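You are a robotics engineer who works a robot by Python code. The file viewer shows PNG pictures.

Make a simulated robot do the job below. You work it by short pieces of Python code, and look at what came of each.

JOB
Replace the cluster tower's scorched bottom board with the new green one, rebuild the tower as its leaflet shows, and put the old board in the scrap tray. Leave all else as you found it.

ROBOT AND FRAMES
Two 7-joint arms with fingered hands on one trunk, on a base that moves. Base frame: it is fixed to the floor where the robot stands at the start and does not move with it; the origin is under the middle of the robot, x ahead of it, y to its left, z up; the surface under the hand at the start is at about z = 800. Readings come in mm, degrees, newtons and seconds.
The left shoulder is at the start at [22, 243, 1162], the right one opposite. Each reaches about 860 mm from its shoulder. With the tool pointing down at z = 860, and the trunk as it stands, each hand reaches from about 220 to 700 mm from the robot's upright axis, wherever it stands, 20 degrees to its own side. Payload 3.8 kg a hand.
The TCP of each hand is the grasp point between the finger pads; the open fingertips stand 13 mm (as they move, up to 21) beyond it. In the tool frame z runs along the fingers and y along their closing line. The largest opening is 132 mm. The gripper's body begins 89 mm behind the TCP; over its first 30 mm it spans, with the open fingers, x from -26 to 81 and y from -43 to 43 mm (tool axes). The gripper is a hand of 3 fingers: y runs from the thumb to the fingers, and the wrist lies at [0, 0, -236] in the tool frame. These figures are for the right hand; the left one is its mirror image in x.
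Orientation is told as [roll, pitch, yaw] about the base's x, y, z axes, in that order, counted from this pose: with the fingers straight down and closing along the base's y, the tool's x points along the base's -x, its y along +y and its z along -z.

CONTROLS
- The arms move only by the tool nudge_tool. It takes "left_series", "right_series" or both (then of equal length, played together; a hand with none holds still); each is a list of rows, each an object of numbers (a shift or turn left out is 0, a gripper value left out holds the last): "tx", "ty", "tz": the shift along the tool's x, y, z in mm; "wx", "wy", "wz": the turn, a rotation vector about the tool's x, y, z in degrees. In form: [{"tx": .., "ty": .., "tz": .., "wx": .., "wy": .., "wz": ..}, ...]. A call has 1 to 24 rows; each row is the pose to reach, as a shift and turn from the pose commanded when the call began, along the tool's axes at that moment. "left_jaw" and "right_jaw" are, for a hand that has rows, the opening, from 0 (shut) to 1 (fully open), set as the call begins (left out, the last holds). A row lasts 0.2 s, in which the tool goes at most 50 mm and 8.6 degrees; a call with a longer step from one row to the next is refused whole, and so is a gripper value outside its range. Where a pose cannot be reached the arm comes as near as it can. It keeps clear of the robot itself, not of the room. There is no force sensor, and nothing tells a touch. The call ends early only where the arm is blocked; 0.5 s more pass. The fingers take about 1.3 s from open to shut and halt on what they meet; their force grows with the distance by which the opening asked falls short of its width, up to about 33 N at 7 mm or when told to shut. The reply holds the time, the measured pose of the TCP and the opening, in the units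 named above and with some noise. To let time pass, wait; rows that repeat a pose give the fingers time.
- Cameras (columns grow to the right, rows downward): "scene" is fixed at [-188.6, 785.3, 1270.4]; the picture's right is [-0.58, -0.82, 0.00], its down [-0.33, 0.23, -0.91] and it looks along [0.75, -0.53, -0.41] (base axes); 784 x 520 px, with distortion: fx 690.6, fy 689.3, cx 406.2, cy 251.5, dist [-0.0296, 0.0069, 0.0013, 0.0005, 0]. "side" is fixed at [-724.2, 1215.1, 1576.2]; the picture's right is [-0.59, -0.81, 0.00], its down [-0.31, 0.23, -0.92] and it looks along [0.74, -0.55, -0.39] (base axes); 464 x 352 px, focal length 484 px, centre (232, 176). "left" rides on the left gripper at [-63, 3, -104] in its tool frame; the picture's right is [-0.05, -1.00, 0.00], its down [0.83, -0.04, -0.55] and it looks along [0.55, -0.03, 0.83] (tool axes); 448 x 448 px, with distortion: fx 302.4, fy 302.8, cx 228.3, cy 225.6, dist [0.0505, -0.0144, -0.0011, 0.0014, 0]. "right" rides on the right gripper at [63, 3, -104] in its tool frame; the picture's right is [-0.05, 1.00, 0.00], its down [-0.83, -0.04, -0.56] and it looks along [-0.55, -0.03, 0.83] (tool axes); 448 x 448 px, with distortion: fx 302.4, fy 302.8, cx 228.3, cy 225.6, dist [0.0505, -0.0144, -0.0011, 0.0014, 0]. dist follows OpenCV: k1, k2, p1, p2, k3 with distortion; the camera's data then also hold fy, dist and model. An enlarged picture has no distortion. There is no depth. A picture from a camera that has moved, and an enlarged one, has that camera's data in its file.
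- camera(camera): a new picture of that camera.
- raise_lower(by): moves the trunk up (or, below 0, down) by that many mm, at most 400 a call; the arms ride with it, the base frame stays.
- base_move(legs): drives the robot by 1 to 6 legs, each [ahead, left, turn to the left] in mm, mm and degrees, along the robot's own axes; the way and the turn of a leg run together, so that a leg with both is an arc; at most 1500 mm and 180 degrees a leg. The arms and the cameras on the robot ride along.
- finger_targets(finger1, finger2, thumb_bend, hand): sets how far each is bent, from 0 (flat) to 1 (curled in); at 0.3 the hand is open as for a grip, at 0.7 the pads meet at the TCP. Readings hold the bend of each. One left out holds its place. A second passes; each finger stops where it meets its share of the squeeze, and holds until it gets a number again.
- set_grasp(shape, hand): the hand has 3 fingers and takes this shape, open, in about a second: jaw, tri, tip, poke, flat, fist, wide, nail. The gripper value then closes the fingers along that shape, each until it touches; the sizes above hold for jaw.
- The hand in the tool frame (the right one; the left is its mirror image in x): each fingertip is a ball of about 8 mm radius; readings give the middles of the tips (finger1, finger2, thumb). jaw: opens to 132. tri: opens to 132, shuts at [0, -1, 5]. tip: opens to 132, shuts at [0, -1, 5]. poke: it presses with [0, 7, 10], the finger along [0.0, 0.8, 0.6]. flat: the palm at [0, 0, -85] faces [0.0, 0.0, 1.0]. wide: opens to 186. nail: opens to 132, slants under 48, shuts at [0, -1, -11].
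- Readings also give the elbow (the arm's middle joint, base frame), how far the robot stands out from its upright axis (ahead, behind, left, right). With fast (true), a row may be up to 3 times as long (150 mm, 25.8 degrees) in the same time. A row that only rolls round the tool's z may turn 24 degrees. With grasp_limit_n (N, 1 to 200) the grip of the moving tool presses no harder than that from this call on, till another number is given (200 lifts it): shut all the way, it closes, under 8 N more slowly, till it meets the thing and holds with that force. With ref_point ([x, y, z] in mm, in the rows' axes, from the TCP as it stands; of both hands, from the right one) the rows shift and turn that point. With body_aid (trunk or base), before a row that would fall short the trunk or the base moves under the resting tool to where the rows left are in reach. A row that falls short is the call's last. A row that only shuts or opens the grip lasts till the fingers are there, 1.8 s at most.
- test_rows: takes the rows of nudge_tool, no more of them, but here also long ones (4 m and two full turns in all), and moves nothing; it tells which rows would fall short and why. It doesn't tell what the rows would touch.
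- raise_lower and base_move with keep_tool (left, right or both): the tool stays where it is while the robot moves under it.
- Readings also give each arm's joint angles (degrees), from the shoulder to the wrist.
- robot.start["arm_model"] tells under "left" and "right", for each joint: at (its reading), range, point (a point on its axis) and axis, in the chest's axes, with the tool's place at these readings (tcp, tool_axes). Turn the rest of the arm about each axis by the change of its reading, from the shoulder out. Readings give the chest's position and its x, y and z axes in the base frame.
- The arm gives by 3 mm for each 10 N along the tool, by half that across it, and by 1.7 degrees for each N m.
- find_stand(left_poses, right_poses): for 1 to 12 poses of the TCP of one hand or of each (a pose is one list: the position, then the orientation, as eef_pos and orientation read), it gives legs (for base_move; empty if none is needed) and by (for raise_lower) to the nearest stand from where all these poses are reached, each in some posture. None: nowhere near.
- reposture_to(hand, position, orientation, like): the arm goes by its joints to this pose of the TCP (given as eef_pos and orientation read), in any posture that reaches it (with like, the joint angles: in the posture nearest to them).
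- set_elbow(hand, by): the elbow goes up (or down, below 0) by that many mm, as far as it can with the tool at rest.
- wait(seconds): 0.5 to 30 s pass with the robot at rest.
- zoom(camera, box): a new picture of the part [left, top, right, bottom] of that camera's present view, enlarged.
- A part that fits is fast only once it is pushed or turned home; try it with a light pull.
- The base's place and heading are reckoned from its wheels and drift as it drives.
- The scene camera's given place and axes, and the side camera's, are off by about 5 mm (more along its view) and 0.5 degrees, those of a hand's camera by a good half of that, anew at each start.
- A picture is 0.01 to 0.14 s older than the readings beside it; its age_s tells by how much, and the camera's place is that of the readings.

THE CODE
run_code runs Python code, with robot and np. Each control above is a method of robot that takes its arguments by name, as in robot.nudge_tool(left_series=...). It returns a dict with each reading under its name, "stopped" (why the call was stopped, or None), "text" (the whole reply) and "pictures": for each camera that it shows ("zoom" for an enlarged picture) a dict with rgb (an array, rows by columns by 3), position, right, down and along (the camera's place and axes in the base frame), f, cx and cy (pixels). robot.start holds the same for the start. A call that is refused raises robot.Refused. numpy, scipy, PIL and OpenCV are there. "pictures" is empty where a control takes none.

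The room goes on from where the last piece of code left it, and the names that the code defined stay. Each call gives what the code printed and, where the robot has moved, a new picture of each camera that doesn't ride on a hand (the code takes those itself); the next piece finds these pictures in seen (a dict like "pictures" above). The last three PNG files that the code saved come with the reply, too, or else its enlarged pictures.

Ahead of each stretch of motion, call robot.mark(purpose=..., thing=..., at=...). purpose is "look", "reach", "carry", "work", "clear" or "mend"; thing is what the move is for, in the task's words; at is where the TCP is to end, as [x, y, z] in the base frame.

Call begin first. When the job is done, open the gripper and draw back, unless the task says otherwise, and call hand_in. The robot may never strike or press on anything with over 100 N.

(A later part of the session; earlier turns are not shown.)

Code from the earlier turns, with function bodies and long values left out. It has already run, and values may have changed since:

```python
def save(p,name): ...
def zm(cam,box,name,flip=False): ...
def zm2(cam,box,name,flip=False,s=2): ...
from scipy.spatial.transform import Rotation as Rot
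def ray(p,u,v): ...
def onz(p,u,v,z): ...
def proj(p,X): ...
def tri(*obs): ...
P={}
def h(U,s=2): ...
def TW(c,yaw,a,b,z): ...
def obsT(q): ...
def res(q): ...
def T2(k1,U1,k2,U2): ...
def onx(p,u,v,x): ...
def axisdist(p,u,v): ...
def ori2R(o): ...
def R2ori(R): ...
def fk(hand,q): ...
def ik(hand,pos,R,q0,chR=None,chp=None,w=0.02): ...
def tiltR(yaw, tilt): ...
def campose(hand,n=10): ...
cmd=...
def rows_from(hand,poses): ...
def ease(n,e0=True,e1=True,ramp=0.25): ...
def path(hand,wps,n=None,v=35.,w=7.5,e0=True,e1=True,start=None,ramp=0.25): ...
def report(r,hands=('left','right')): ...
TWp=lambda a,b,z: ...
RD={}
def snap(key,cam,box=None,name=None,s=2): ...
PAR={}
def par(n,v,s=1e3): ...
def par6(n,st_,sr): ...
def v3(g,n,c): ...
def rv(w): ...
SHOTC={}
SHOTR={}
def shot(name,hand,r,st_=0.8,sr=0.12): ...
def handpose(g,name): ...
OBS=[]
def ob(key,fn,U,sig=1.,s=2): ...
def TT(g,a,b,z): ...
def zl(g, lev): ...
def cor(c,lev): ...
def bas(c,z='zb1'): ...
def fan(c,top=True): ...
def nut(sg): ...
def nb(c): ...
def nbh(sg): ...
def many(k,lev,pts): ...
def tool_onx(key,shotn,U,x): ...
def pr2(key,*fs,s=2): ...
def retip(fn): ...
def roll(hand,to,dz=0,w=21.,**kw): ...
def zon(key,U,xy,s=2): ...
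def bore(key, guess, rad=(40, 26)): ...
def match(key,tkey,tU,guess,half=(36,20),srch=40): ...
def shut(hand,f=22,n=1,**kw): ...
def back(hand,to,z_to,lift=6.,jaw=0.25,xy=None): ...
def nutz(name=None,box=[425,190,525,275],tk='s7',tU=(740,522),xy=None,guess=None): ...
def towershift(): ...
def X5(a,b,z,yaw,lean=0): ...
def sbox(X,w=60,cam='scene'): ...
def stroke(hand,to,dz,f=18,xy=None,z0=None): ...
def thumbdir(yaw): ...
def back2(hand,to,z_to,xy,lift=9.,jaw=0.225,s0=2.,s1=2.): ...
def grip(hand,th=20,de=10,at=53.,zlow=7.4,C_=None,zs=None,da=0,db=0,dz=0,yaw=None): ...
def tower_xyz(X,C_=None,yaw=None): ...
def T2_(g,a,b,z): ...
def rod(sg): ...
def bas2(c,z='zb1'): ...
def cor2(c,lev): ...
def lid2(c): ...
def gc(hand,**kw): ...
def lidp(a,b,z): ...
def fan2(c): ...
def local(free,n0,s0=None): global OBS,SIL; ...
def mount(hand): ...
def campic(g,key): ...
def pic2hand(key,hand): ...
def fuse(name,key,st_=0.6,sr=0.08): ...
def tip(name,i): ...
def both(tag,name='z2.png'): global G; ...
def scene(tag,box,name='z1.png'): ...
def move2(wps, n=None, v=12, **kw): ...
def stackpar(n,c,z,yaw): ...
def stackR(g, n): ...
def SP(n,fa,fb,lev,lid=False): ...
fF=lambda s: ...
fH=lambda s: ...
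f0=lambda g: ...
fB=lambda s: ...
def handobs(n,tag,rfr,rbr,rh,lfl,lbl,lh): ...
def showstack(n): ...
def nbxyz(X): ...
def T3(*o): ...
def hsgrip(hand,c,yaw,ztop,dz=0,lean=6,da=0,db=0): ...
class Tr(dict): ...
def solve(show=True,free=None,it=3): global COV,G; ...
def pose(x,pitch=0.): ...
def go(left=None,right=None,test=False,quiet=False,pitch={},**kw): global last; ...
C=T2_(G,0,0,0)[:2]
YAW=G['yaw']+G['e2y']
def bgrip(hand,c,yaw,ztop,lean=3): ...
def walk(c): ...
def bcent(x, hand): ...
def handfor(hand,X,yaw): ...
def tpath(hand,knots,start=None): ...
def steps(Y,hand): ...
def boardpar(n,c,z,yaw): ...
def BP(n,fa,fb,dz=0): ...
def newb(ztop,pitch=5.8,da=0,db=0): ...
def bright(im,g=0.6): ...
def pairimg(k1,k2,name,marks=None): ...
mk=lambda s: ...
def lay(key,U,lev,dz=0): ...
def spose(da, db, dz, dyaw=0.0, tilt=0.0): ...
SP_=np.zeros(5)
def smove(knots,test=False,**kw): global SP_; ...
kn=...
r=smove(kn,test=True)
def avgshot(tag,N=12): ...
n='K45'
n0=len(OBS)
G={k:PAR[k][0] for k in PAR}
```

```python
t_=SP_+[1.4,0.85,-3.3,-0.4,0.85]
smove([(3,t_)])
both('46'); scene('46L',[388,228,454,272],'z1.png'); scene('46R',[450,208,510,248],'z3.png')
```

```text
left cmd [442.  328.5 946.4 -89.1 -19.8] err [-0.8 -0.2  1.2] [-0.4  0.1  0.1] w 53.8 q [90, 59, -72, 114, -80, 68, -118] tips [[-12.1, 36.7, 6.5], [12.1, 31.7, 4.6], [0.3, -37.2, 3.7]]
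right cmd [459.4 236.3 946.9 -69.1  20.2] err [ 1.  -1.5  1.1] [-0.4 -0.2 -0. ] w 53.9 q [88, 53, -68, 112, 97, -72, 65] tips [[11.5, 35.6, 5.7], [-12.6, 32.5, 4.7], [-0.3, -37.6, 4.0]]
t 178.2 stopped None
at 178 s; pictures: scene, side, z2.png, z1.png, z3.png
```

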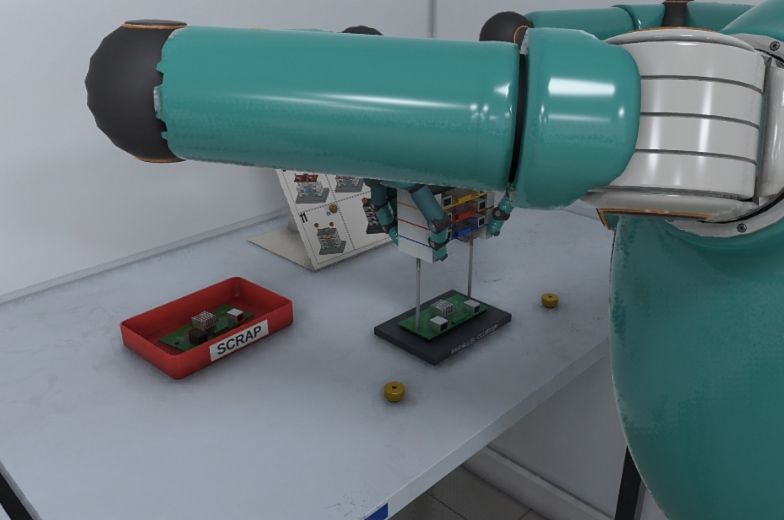

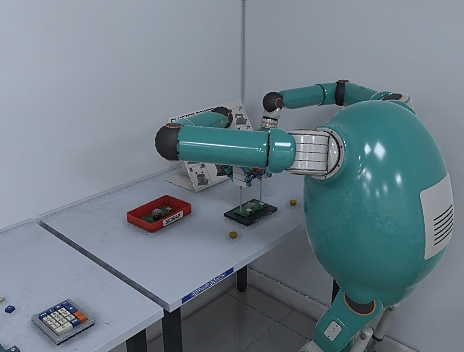

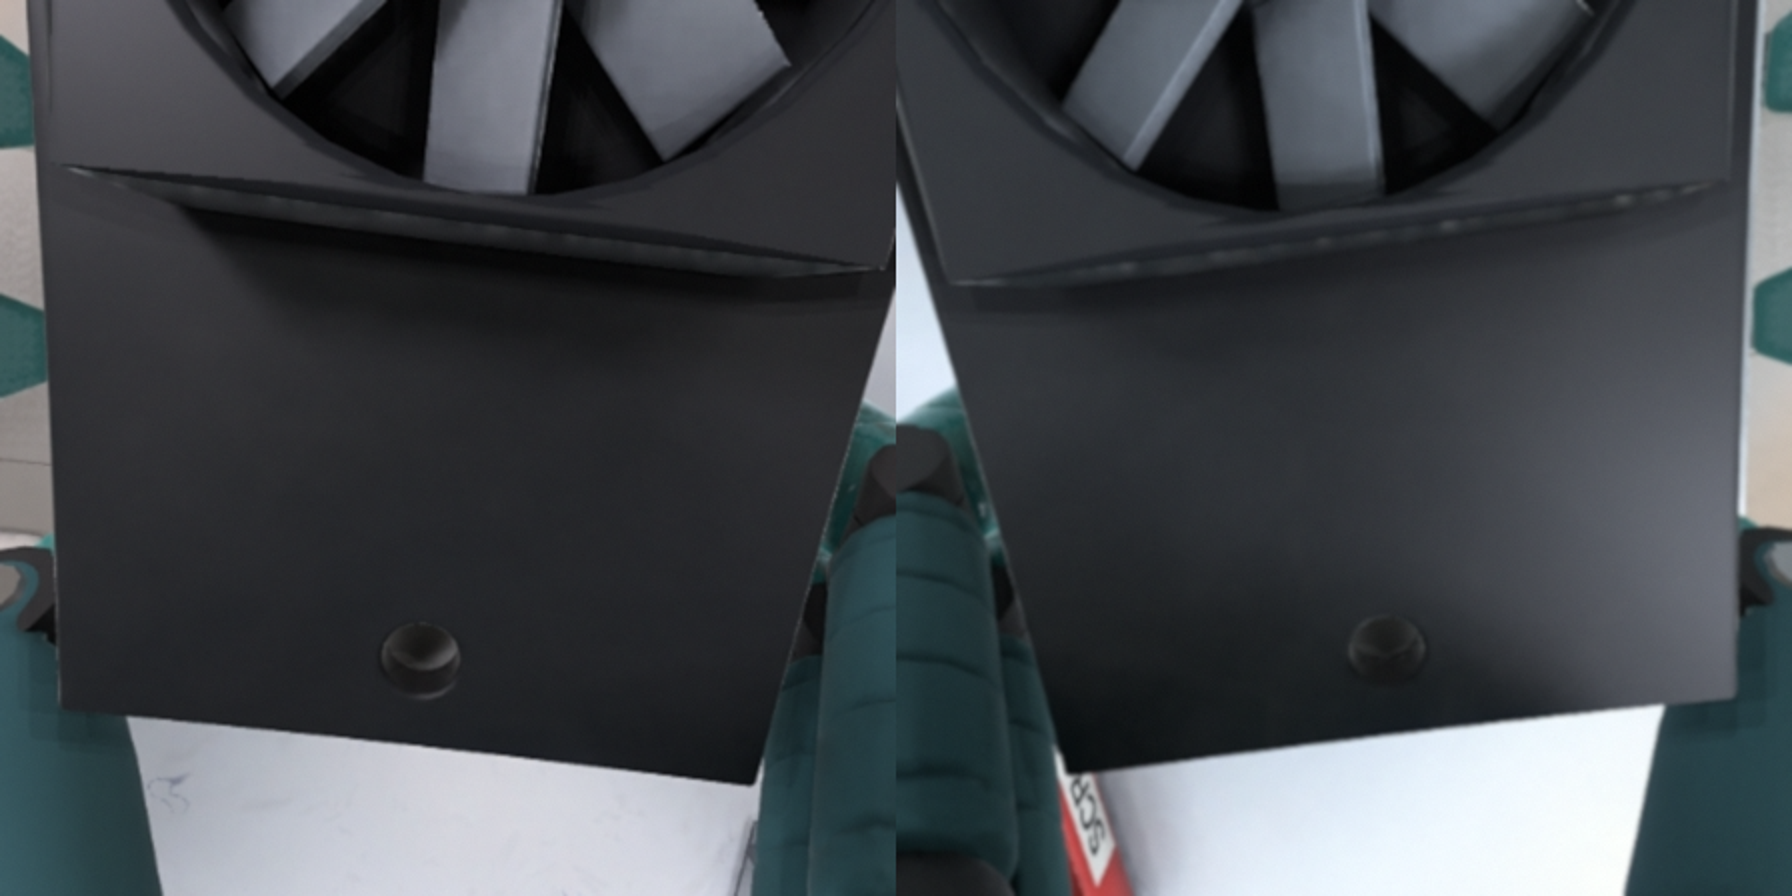

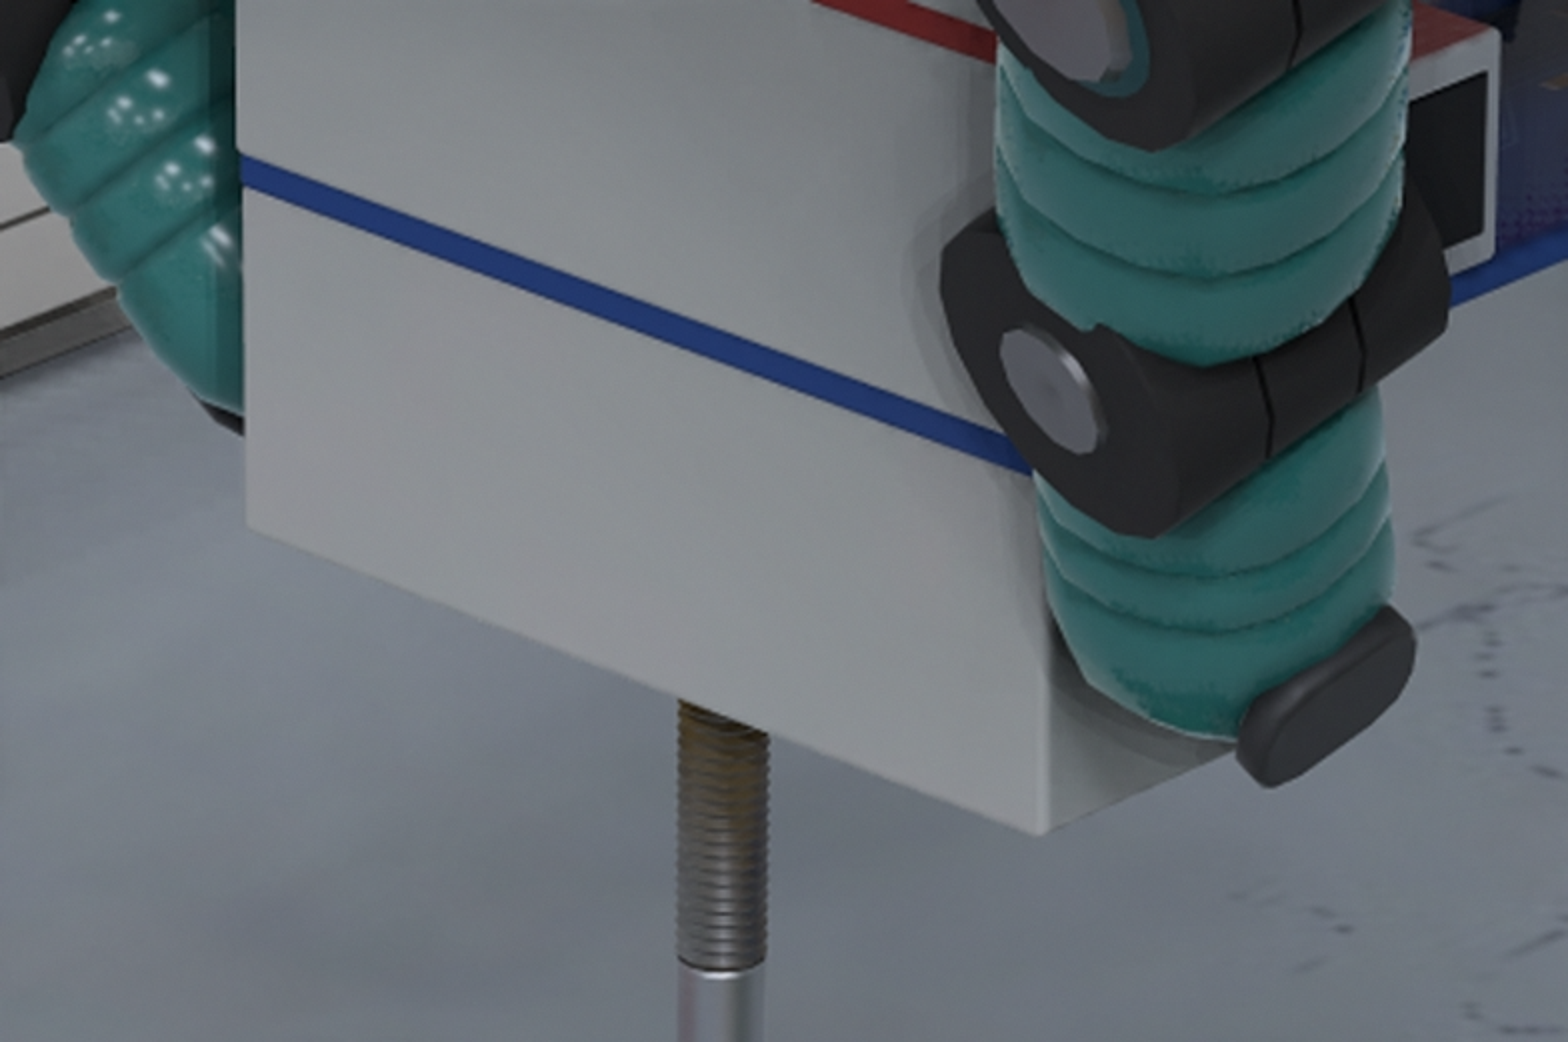

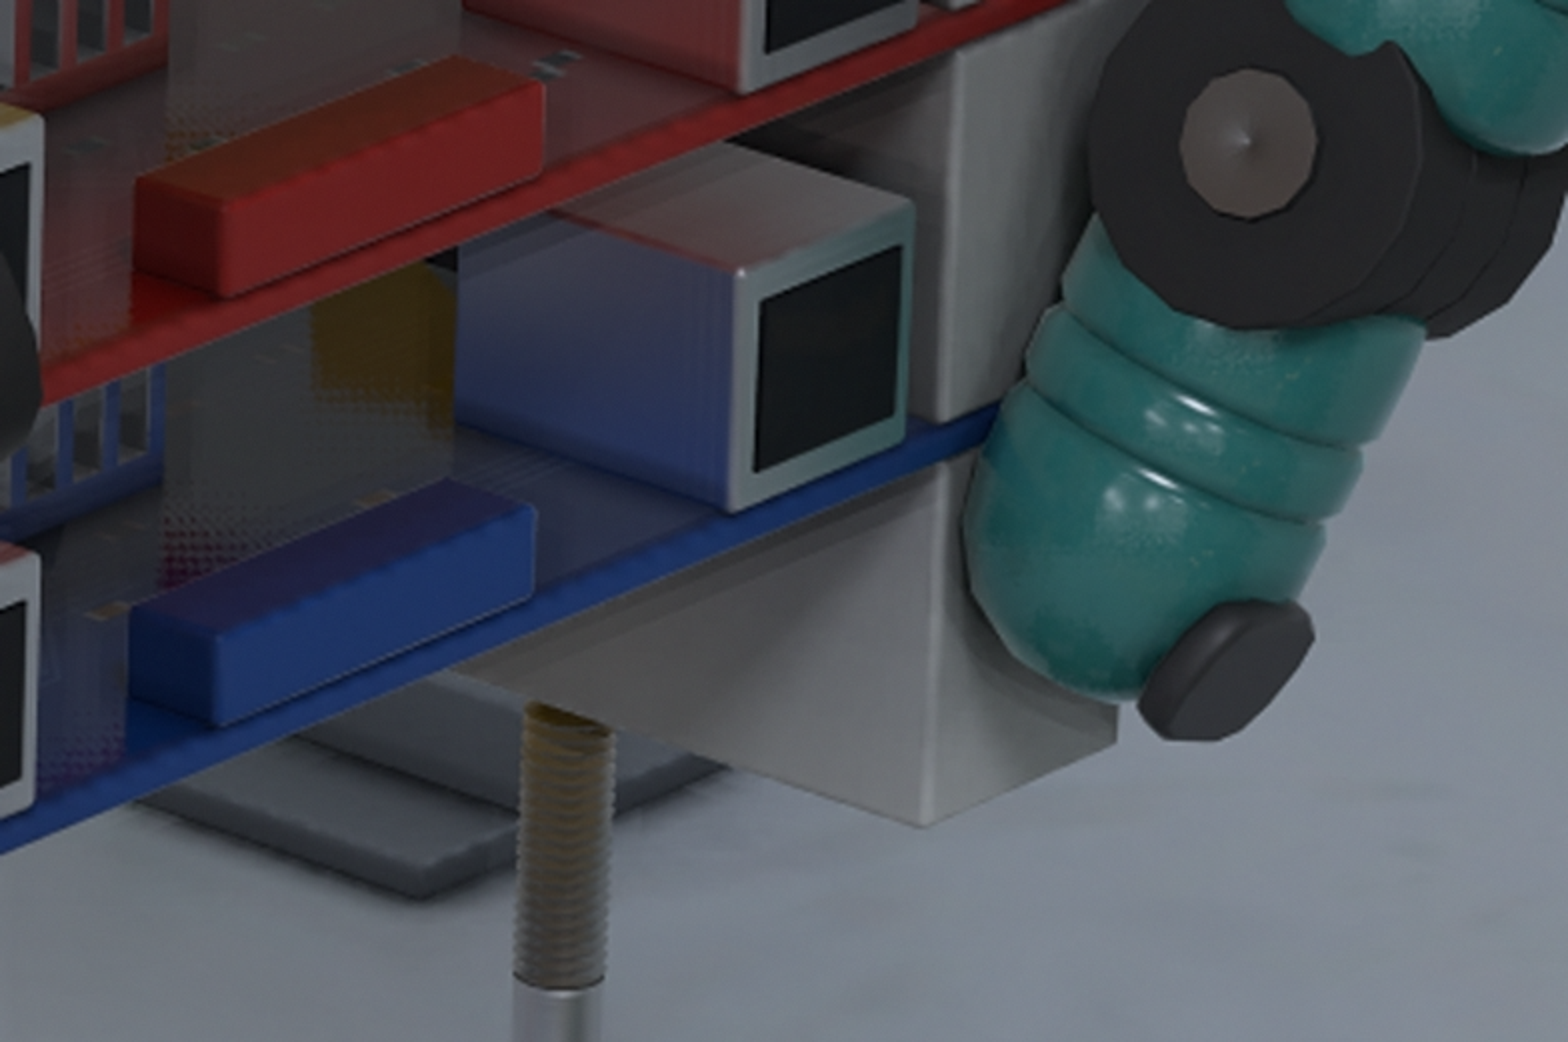

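```python
def lidprior(n,m='K45'):
    for k,s in(('la',.4),('lb',.35),('ly',.2)): PAR[n+k]=[G[m+k],G[m+k],s]
n='K46'; stackpar(n,C,927.5,YAW); lidprior(n); n0=len(OBS)
handobs(n,'46',(61,709),(754,785),(421,660),(1735,697),(1068,773),(1387,650))
for k,fn,U,s in [('s46L',SP(n,1,1,'0t'),(244,526),2),('s46L',SP(n,1,-1,'0t'),(1044,837),2),('s46L',SP(n,1,1,'1t'),(237,153),3),
   ('s46R',SP(n,fB(-1),-1,'0t'),(925,830),2),('s46R',SP(n,-1,-1,'0t'),(1120,741),2)]: ob(k,fn,U,s)
G={k:PAR[k][0] for k in PAR}
local(lambda k:k.startswith(n) or k.startswith('R46_') or k.startswith('L46_'),n0); showstack(n)
for hd,sh in(('left','L46'),('right','R46')):
    p,R=handpose(G,sh); print(hd,'actual-cmd',(p-cmd[hd][0]).round(2),'vs reading',v3(G,sh,'t').round(2))
```

```text
res [('r46', [0.2, -0.9]), ('r46', [-1.7, 0.1]), ('r46', [0.0, -0.1]), ('l46', [0.2, -0.8]), ('l46', [-0.3, 0.1]), ('l46', [0.3, 0.5]), ('s46L', [1.7, 3.6]), ('s46L', [-2.7, -1.2]), ('s46L', [5.5, -3.6]), ('s46R', [0.5, -3.0]), ('s46R', [-2.5, 1.3])]
{'x': (np.float64(448.89), np.float64(0.46)), 'y': (np.float64(280.59), np.float64(0.38)), 'z': (np.float64(928.01), np.float64(0.24)), 'yaw': (np.float64(10.94), np.float64(0.15)), 'ra': (np.float64(0.37), np.float64(0.23)), 'rb': (np.float64(-0.08), np.float64(0.14)), 'la': (np.float64(1.27), np.float64(0.35)), 'lb': (np.float64(-0.28), np.float64(0.31)), 'ly': (np.float64(-0.03), np.float64(0.17))} blk 44.15
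0t holes (a,b,z) [[51.87, -0.94, 927.94], [-52.14, -0.62, 928.08]]
lid1 holes (a,b,z) [[53.25, -0.62, 1017.56], [-50.75, -0.36, 1017.69]]
left actual-cmd [-0.69 -0.31  0.55] vs reading [-0.04 -0.08  0.01]
right actual-cmd [ 0.28 -1.96  0.66] vs reading [-0.42  0.03 -0.4 ]
at 178 s; pictures: none, as the robot has not moved
```

```python
t1=SP_+[-0.15,0.65,-1.5,-0.1,0.05]; t2=t1+[0,0,-12,0,0]
smove([(2,t1),(8,t2)])
both('47'); scene('47',[380,180,520,290]); print(towershift())
```

```text
left cmd [442.8 328.4 933.  -89.2 -19.7] err [ 0.4 -0.7 -0.6] [-0.4 -0.   0. ] w 53.7 q [89, 58, -73, 114, -82, 67, -118] tips [[-12.1, 36.7, 6.5], [12.1, 31.7, 4.6], [0.3, -37.2, 3.7]]
right cmd [460.  236.2 933.4 -69.2  20.3] err [ 1.3 -1.8  1.1] [-0.3 -0.   0.3] w 53.9 q [87, 53, -69, 111, 96, -71, 65] tips [[11.5, 35.6, 5.7], [-12.6, 32.5, 4.7], [-0.3, -37.6, 4.0]]
t 180.1 stopped None
[[1, -1], [0, 0], [2, 1], [-12, 25]]
at 180 s; pictures: scene, side, z2.png, z1.png
```

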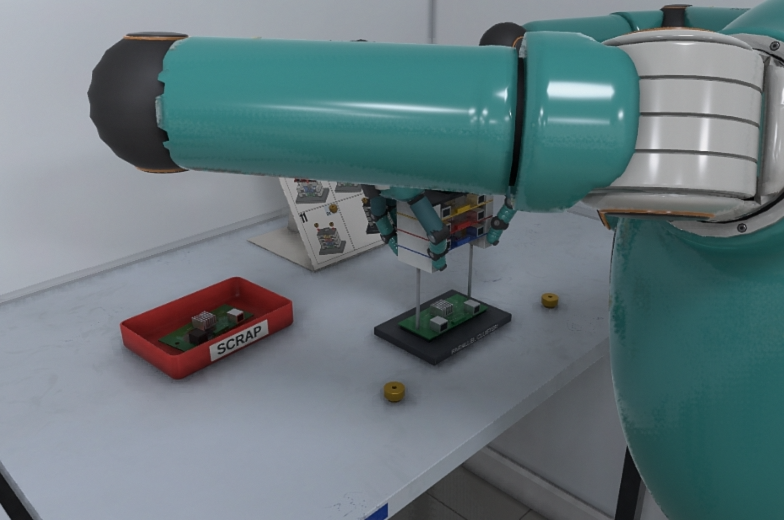

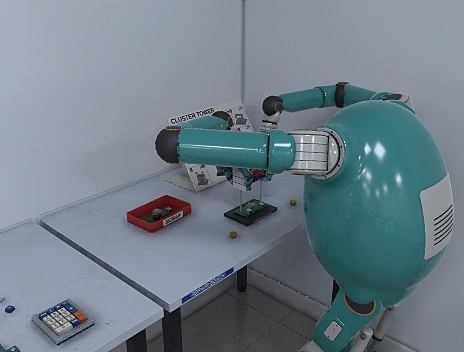

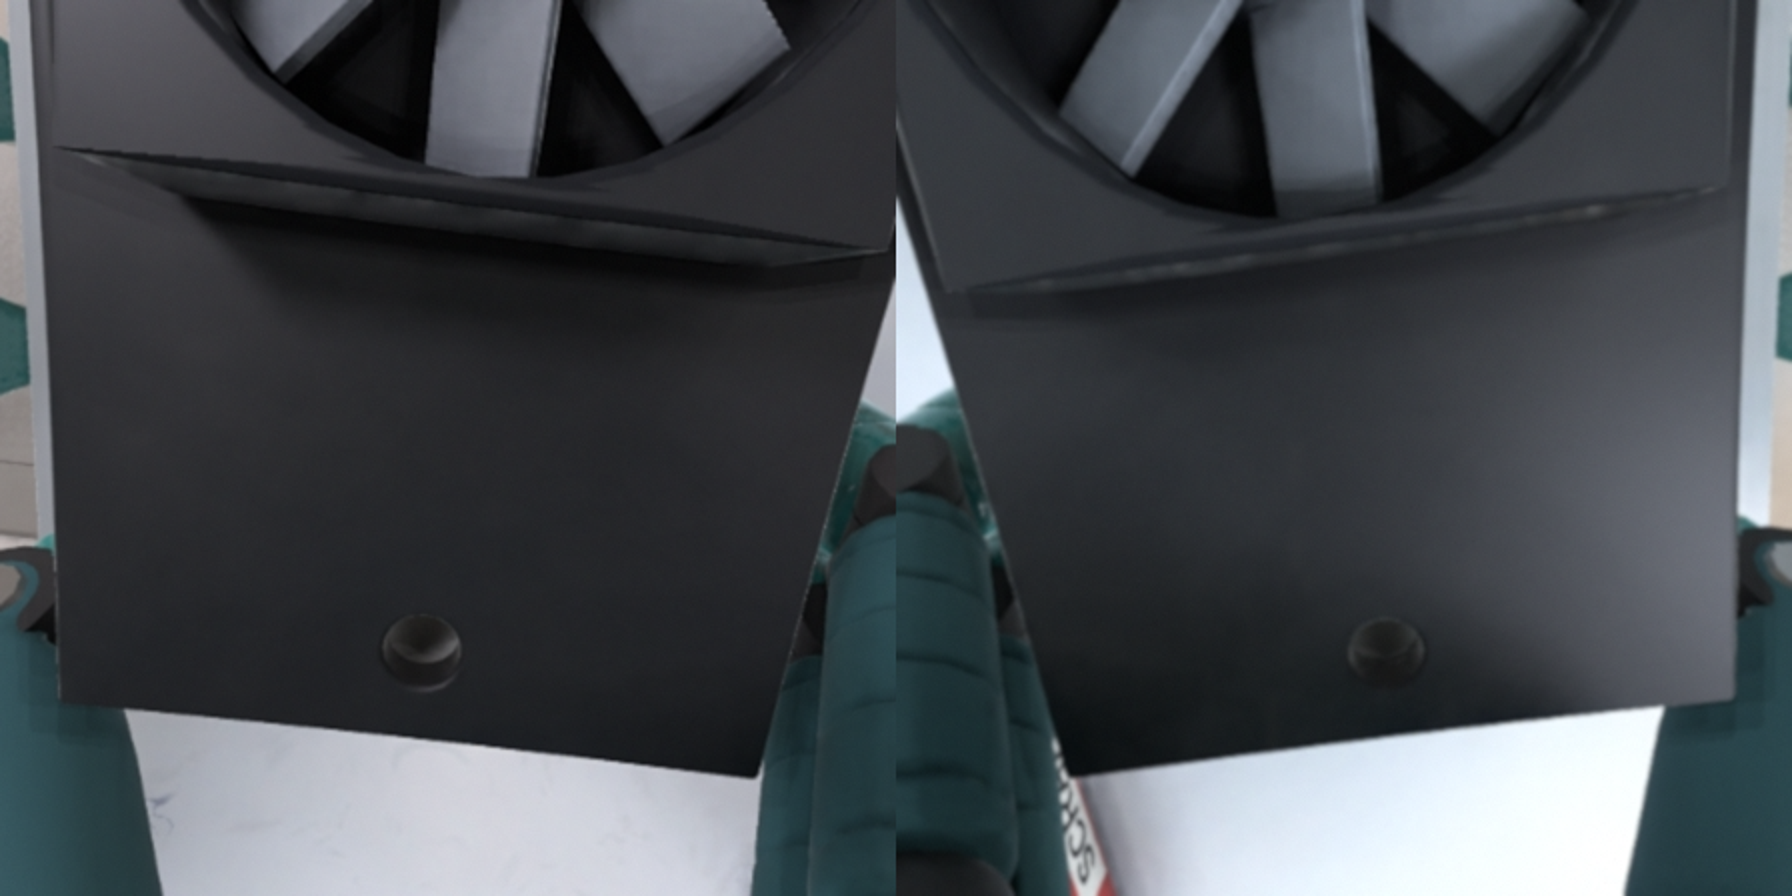

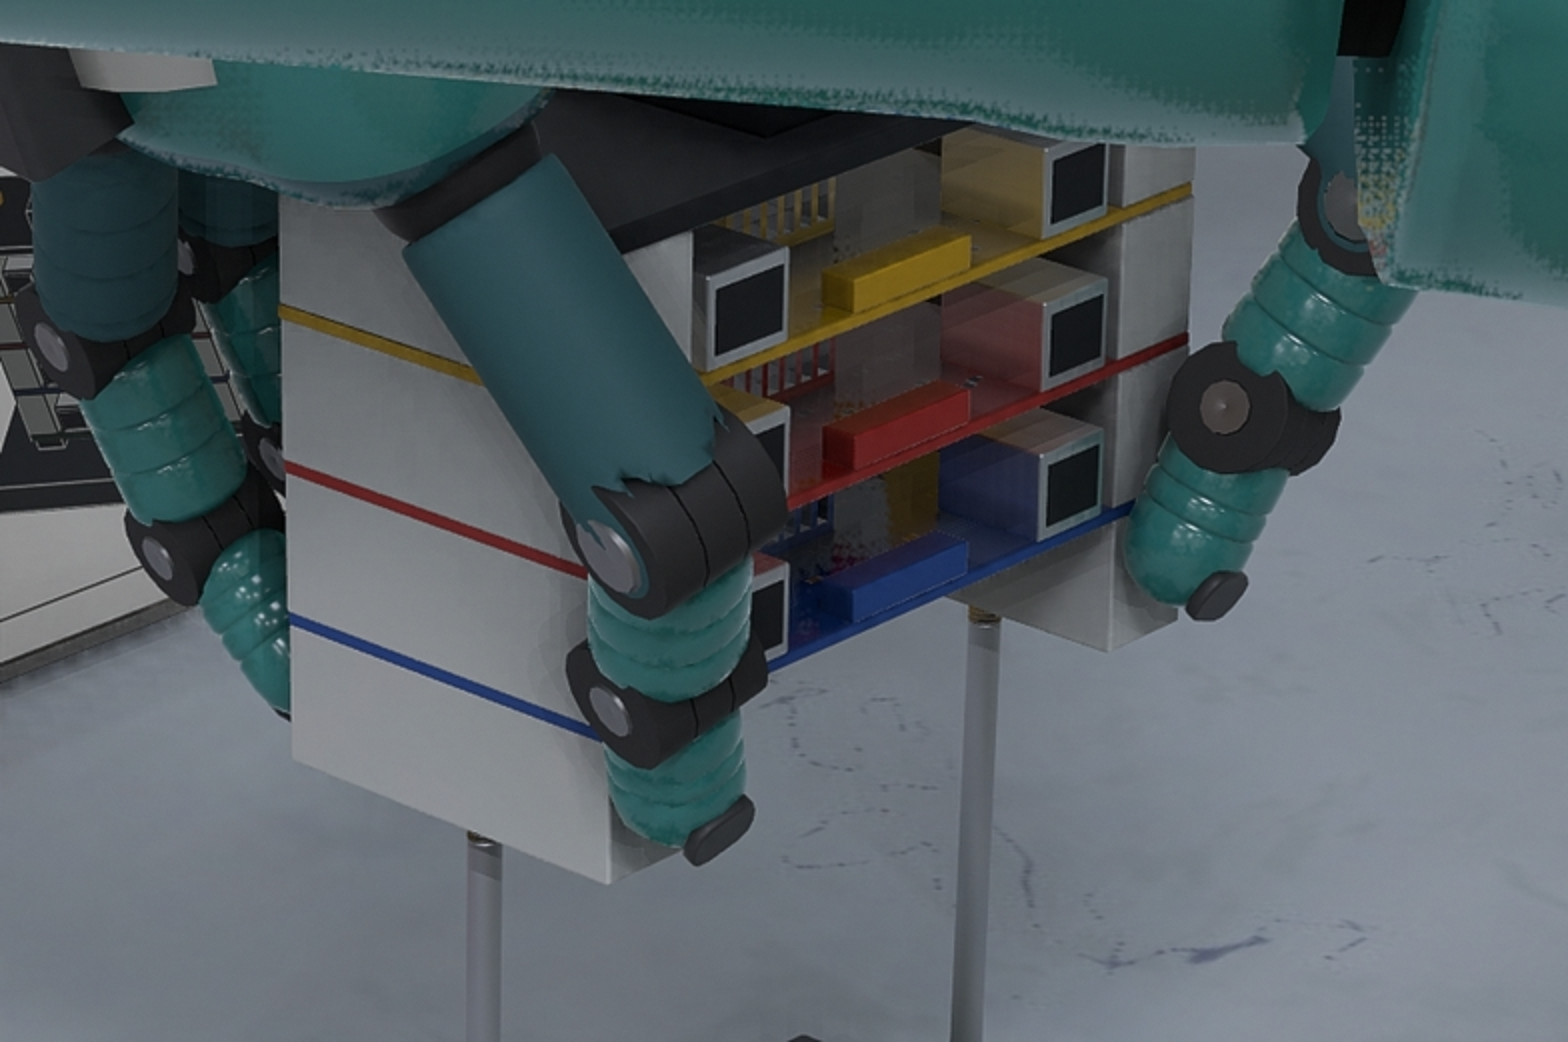

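```python
def fitstack(tag,z,hands,sc):
    global G
    n='K'+tag; stackpar(n,C,z,YAW); lidprior(n); n0=len(OBS); handobs(n,tag,*hands)
    for (fa,fb,lev),U in sc: ob('s'+tag,SP(n,fa,fb,lev),U,1.2)
    G={k:PAR[k][0] for k in PAR}
    local(lambda k:k.startswith(n) or k.startswith('R'+tag+'_') or k.startswith('L'+tag+'_'),n0); showstack(n)
    for hd,sh in(('left','L'+tag),('right','R'+tag)):
        p,R=handpose(G,sh); print(hd,'actual-cmd',(p-cmd[hd][0]).round(2),'vs reading',v3(G,sh,'t').round(2))
fitstack('47',914.5,[(61,702),(757,778),(422,653),(1734,699),(1069,777),(1386,652)],[((1,1,'0t'),(291,758)),((1,-1,'0t'),(609,885)),((fB(-1),-1,'0t'),(1108,653)),((-1,-1,'0t'),(1178,621))])
```

```text
res [('r47', [1.2, -0.1]), ('r47', [-2.5, 1.1]), ('r47', [-0.2, 0.0]), ('l47', [0.6, -1.4]), ('l47', [-1.3, 0.6]), ('l47', [0.3, 1.9]), ('s47', [0.8, 1.6]), ('s47', [-0.6, -0.2]), ('s47', [0.1, -0.5]), ('s47', [-0.9, -0.6])]
{'x': (np.float64(450.51), np.float64(0.51)), 'y': (np.float64(280.14), np.float64(0.42)), 'z': (np.float64(914.07), np.float64(0.27)), 'yaw': (np.float64(11.15), np.float64(0.2)), 'ra': (np.float64(0.34), np.float64(0.29)), 'rb': (np.float64(-0.34), np.float64(0.2)), 'la': (np.float64(1.38), np.float64(0.36)), 'lb': (np.float64(-0.36), np.float64(0.32)), 'ly': (np.float64(-0.02), np.float64(0.18))} blk 44.15
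0t holes (a,b,z) [[51.12, 0.37, 913.76], [-52.89, 1.07, 914.38]]
lid1 holes (a,b,z) [[53.04, 0.54, 1003.37], [-50.97, 1.21, 1003.99]]
left actual-cmd [-0.31 -0.52 -0.27] vs reading [0.09 0.21 0.42]
right actual-cmd [ 1.21 -2.25  0.58] vs reading [-0.28 -0.48 -0.3 ]
at 180 s; pictures: none, as the robot has not moved
```

```python
def lidcheck(tag):
    a=match('r'+tag,'r47',(422,653),(422,653),half=(48,48),srch=60); b=match('l'+tag,'l47',(490,652),(490,652),half=(48,48),srch=60)
    d=np.r_[a[0]-(422,653),b[0]-(490,652)]; print(tag,'lid holes moved px',d,a[1],b[1]); return np.abs(d).max()<14 and min(a[1],b[1])>0.7
smove([(6,SP_+[-0.1,-0.1,-18,-0.15,0.25])],quiet=True); both('48')
if lidcheck('48'):
    smove([(7,SP_+[-0.15,0,-22,0,0])]); both('49'); lidcheck('49')
scene('49',[380,195,520,305]); print(towershift(),SP_)
```

```text
48 lid holes moved px [ 0 -2 -1  1] 0.98 0.97
left cmd [442.8 328.1 893.2 -89.4 -19.4] err [-0.1 -0.   0. ] [ 0.   0.2 -0.2] w 53.6 q [86, 56, -76, 112, -86, 65, -118] tips [[-11.4, 35.9, 6.0], [11.6, 32.2, 5.1], [0.3, -37.2, 3.7]]
right cmd [459.8 235.8 893.2 -69.4  20.6] err [ 1.8 -0.6  0.7] [-0.1  0.2  0. ] w 53.5 q [83, 51, -71, 110, 91, -68, 64] tips [[11.5, 35.6, 5.7], [-11.9, 31.8, 5.4], [-0.3, -37.6, 4.0]]
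t 183.6 stopped None
49 lid holes moved px [-12  36  -1 -31] 0.91 0.8
[[1, -1], [0, 0], [2, 1], [25, -23]] [   1.   -132.3    74.7    -0.95    0.55]
at 184 s; pictures: scene, side, z2.png, z1.png
```

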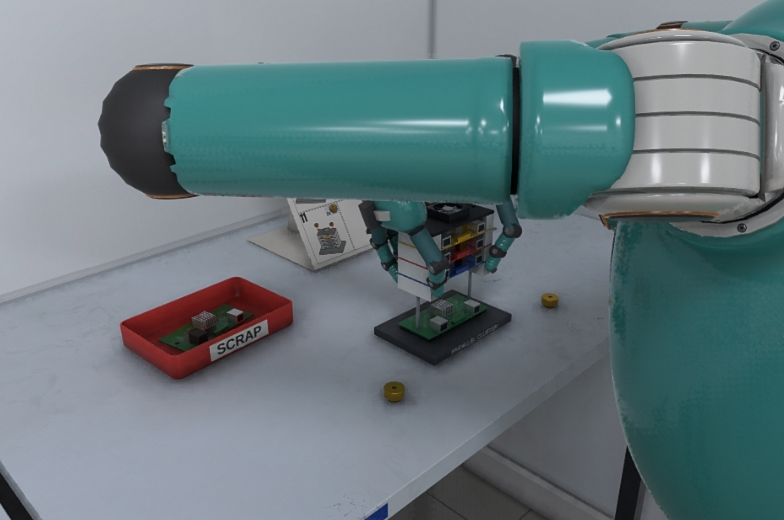

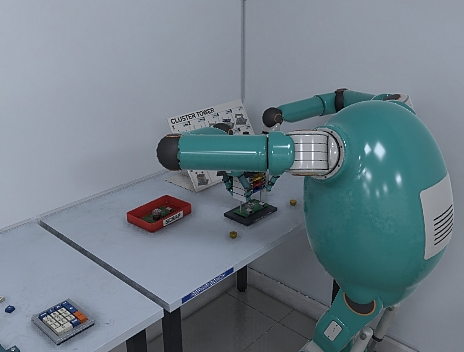

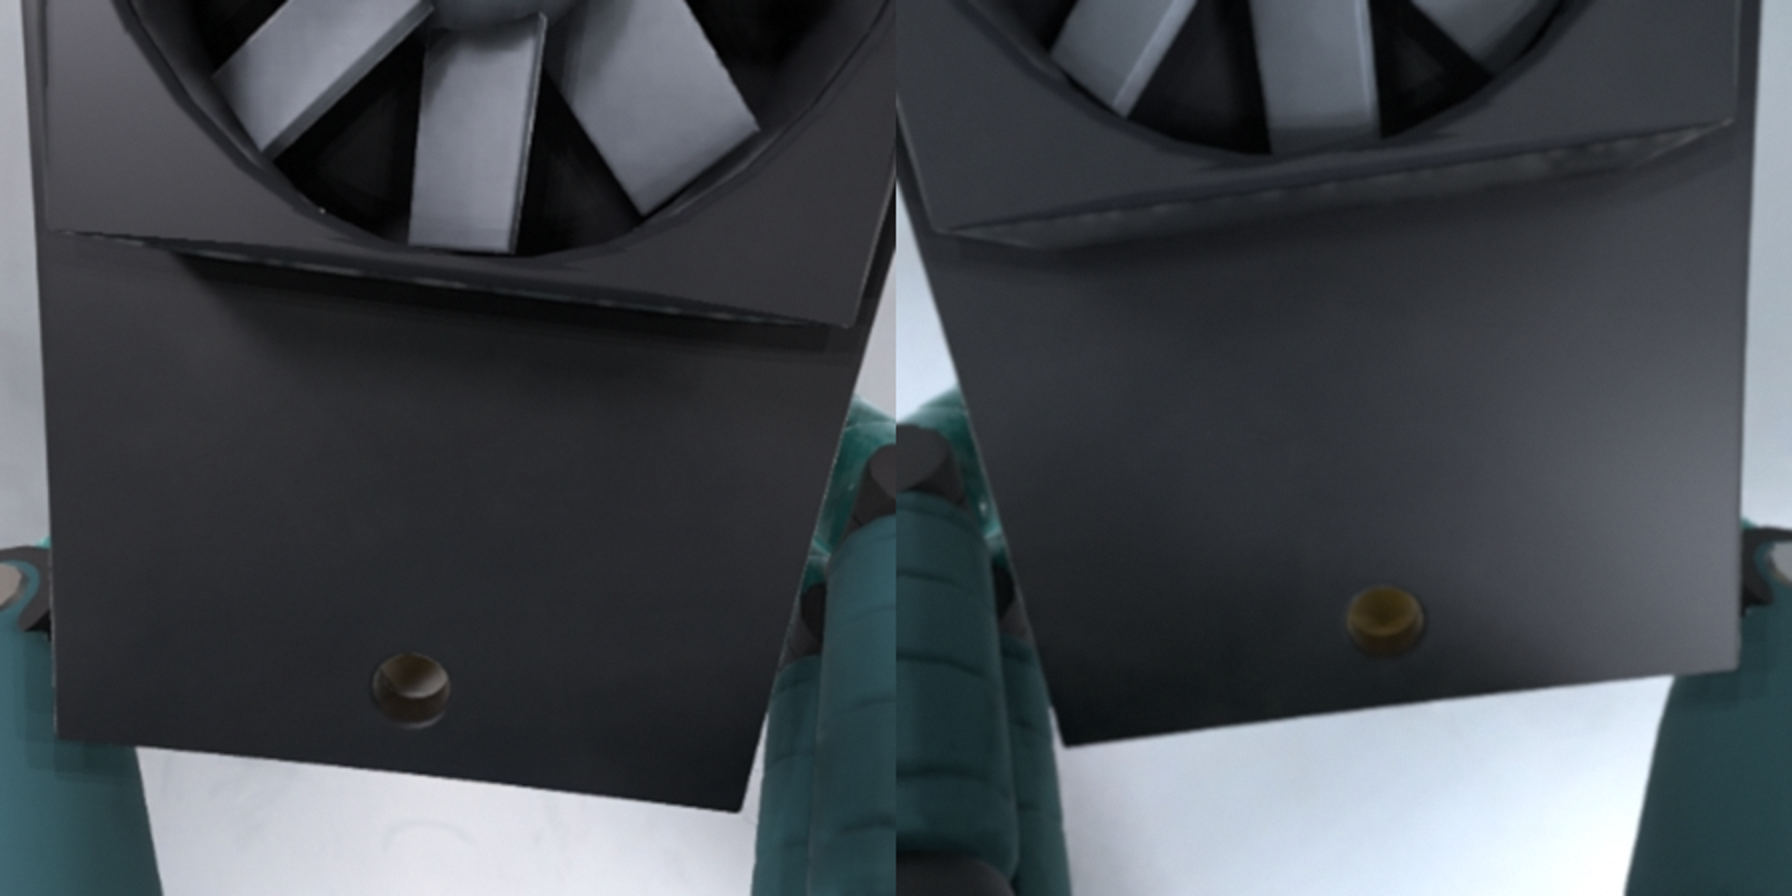

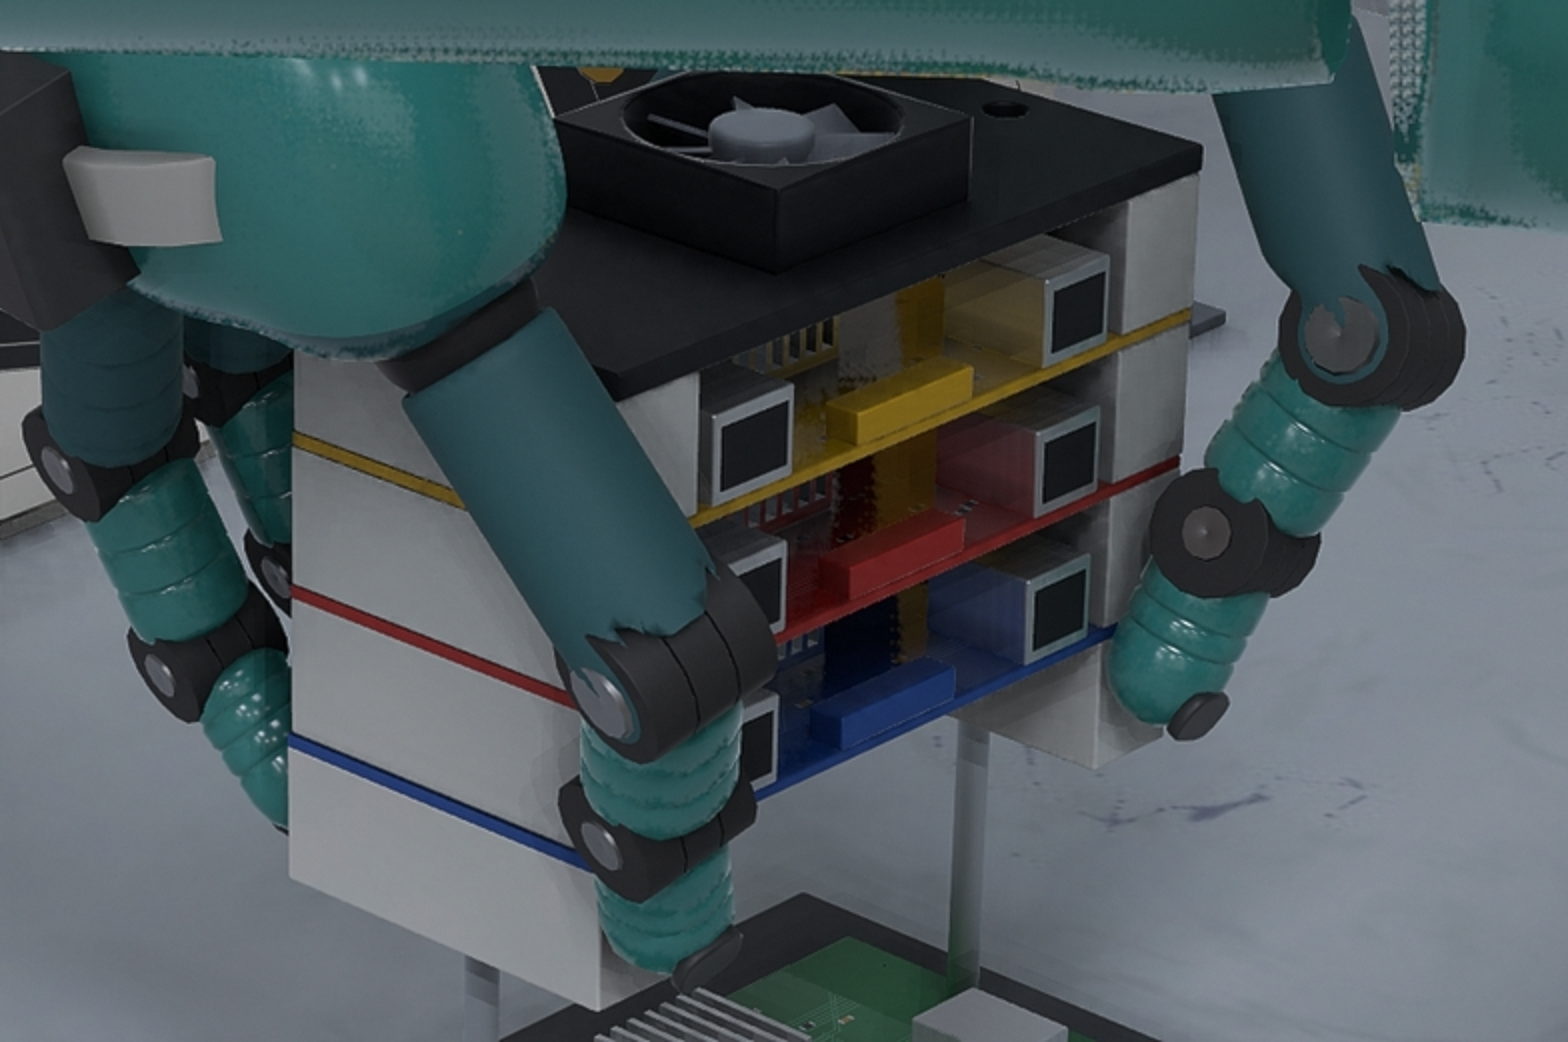

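```python
scene('49L',[385,225,465,305],'z1.png'); scene('49R',[445,205,515,285],'z3.png')
print(P['s49L']['rgb'].shape)
fitstack('49',875,[(57,738),(741,812),(411,689),(1737,668),(1065,747),(1385,622)],[((1,1,'0t'),(289,876)),((1,-1,'0t'),(599,1011)),((fB(-1),-1,'0t'),(1096,769)),((-1,-1,'0t'),(1165,737))])
```

```text
(521, 784, 3)
res [('r49', [0.9, -3.5]), ('r49', [-1.0, 0.3]), ('r49', [-0.0, -1.3]), ('l49', [-1.7, -1.2]), ('l49', [-1.3, 2.0]), ('l49', [0.1, 1.1]), ('s49', [3.2, -1.5]), ('s49', [1.3, -0.6]), ('s49', [-0.5, 0.6]), ('s49', [-1.0, -0.7])]
{'x': (np.float64(451.75), np.float64(0.5)), 'y': (np.float64(279.06), np.float64(0.42)), 'z': (np.float64(873.76), np.float64(0.29)), 'yaw': (np.float64(10.73), np.float64(0.2)), 'ra': (np.float64(0.18), np.float64(0.29)), 'rb': (np.float64(0.13), np.float64(0.2)), 'la': (np.float64(0.68), np.float64(0.36)), 'lb': (np.float64(-0.67), np.float64(0.32)), 'ly': (np.float64(0.05), np.float64(0.18))} blk 44.15
0t holes (a,b,z) [[49.83, 1.77, 873.88], [-54.18, 1.7, 873.64]]
lid1 holes (a,b,z) [[50.3, 1.33, 963.5], [-53.71, 1.35, 963.26]]
left actual-cmd [ 0.42  0.77 -0.19] vs reading [0.75 0.52 0.22]
right actual-cmd [ 1.67 -0.68  0.14] vs reading [-0.34  0.96 -1.08]
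at 184 s; pictures: z1.png, z3.png
```

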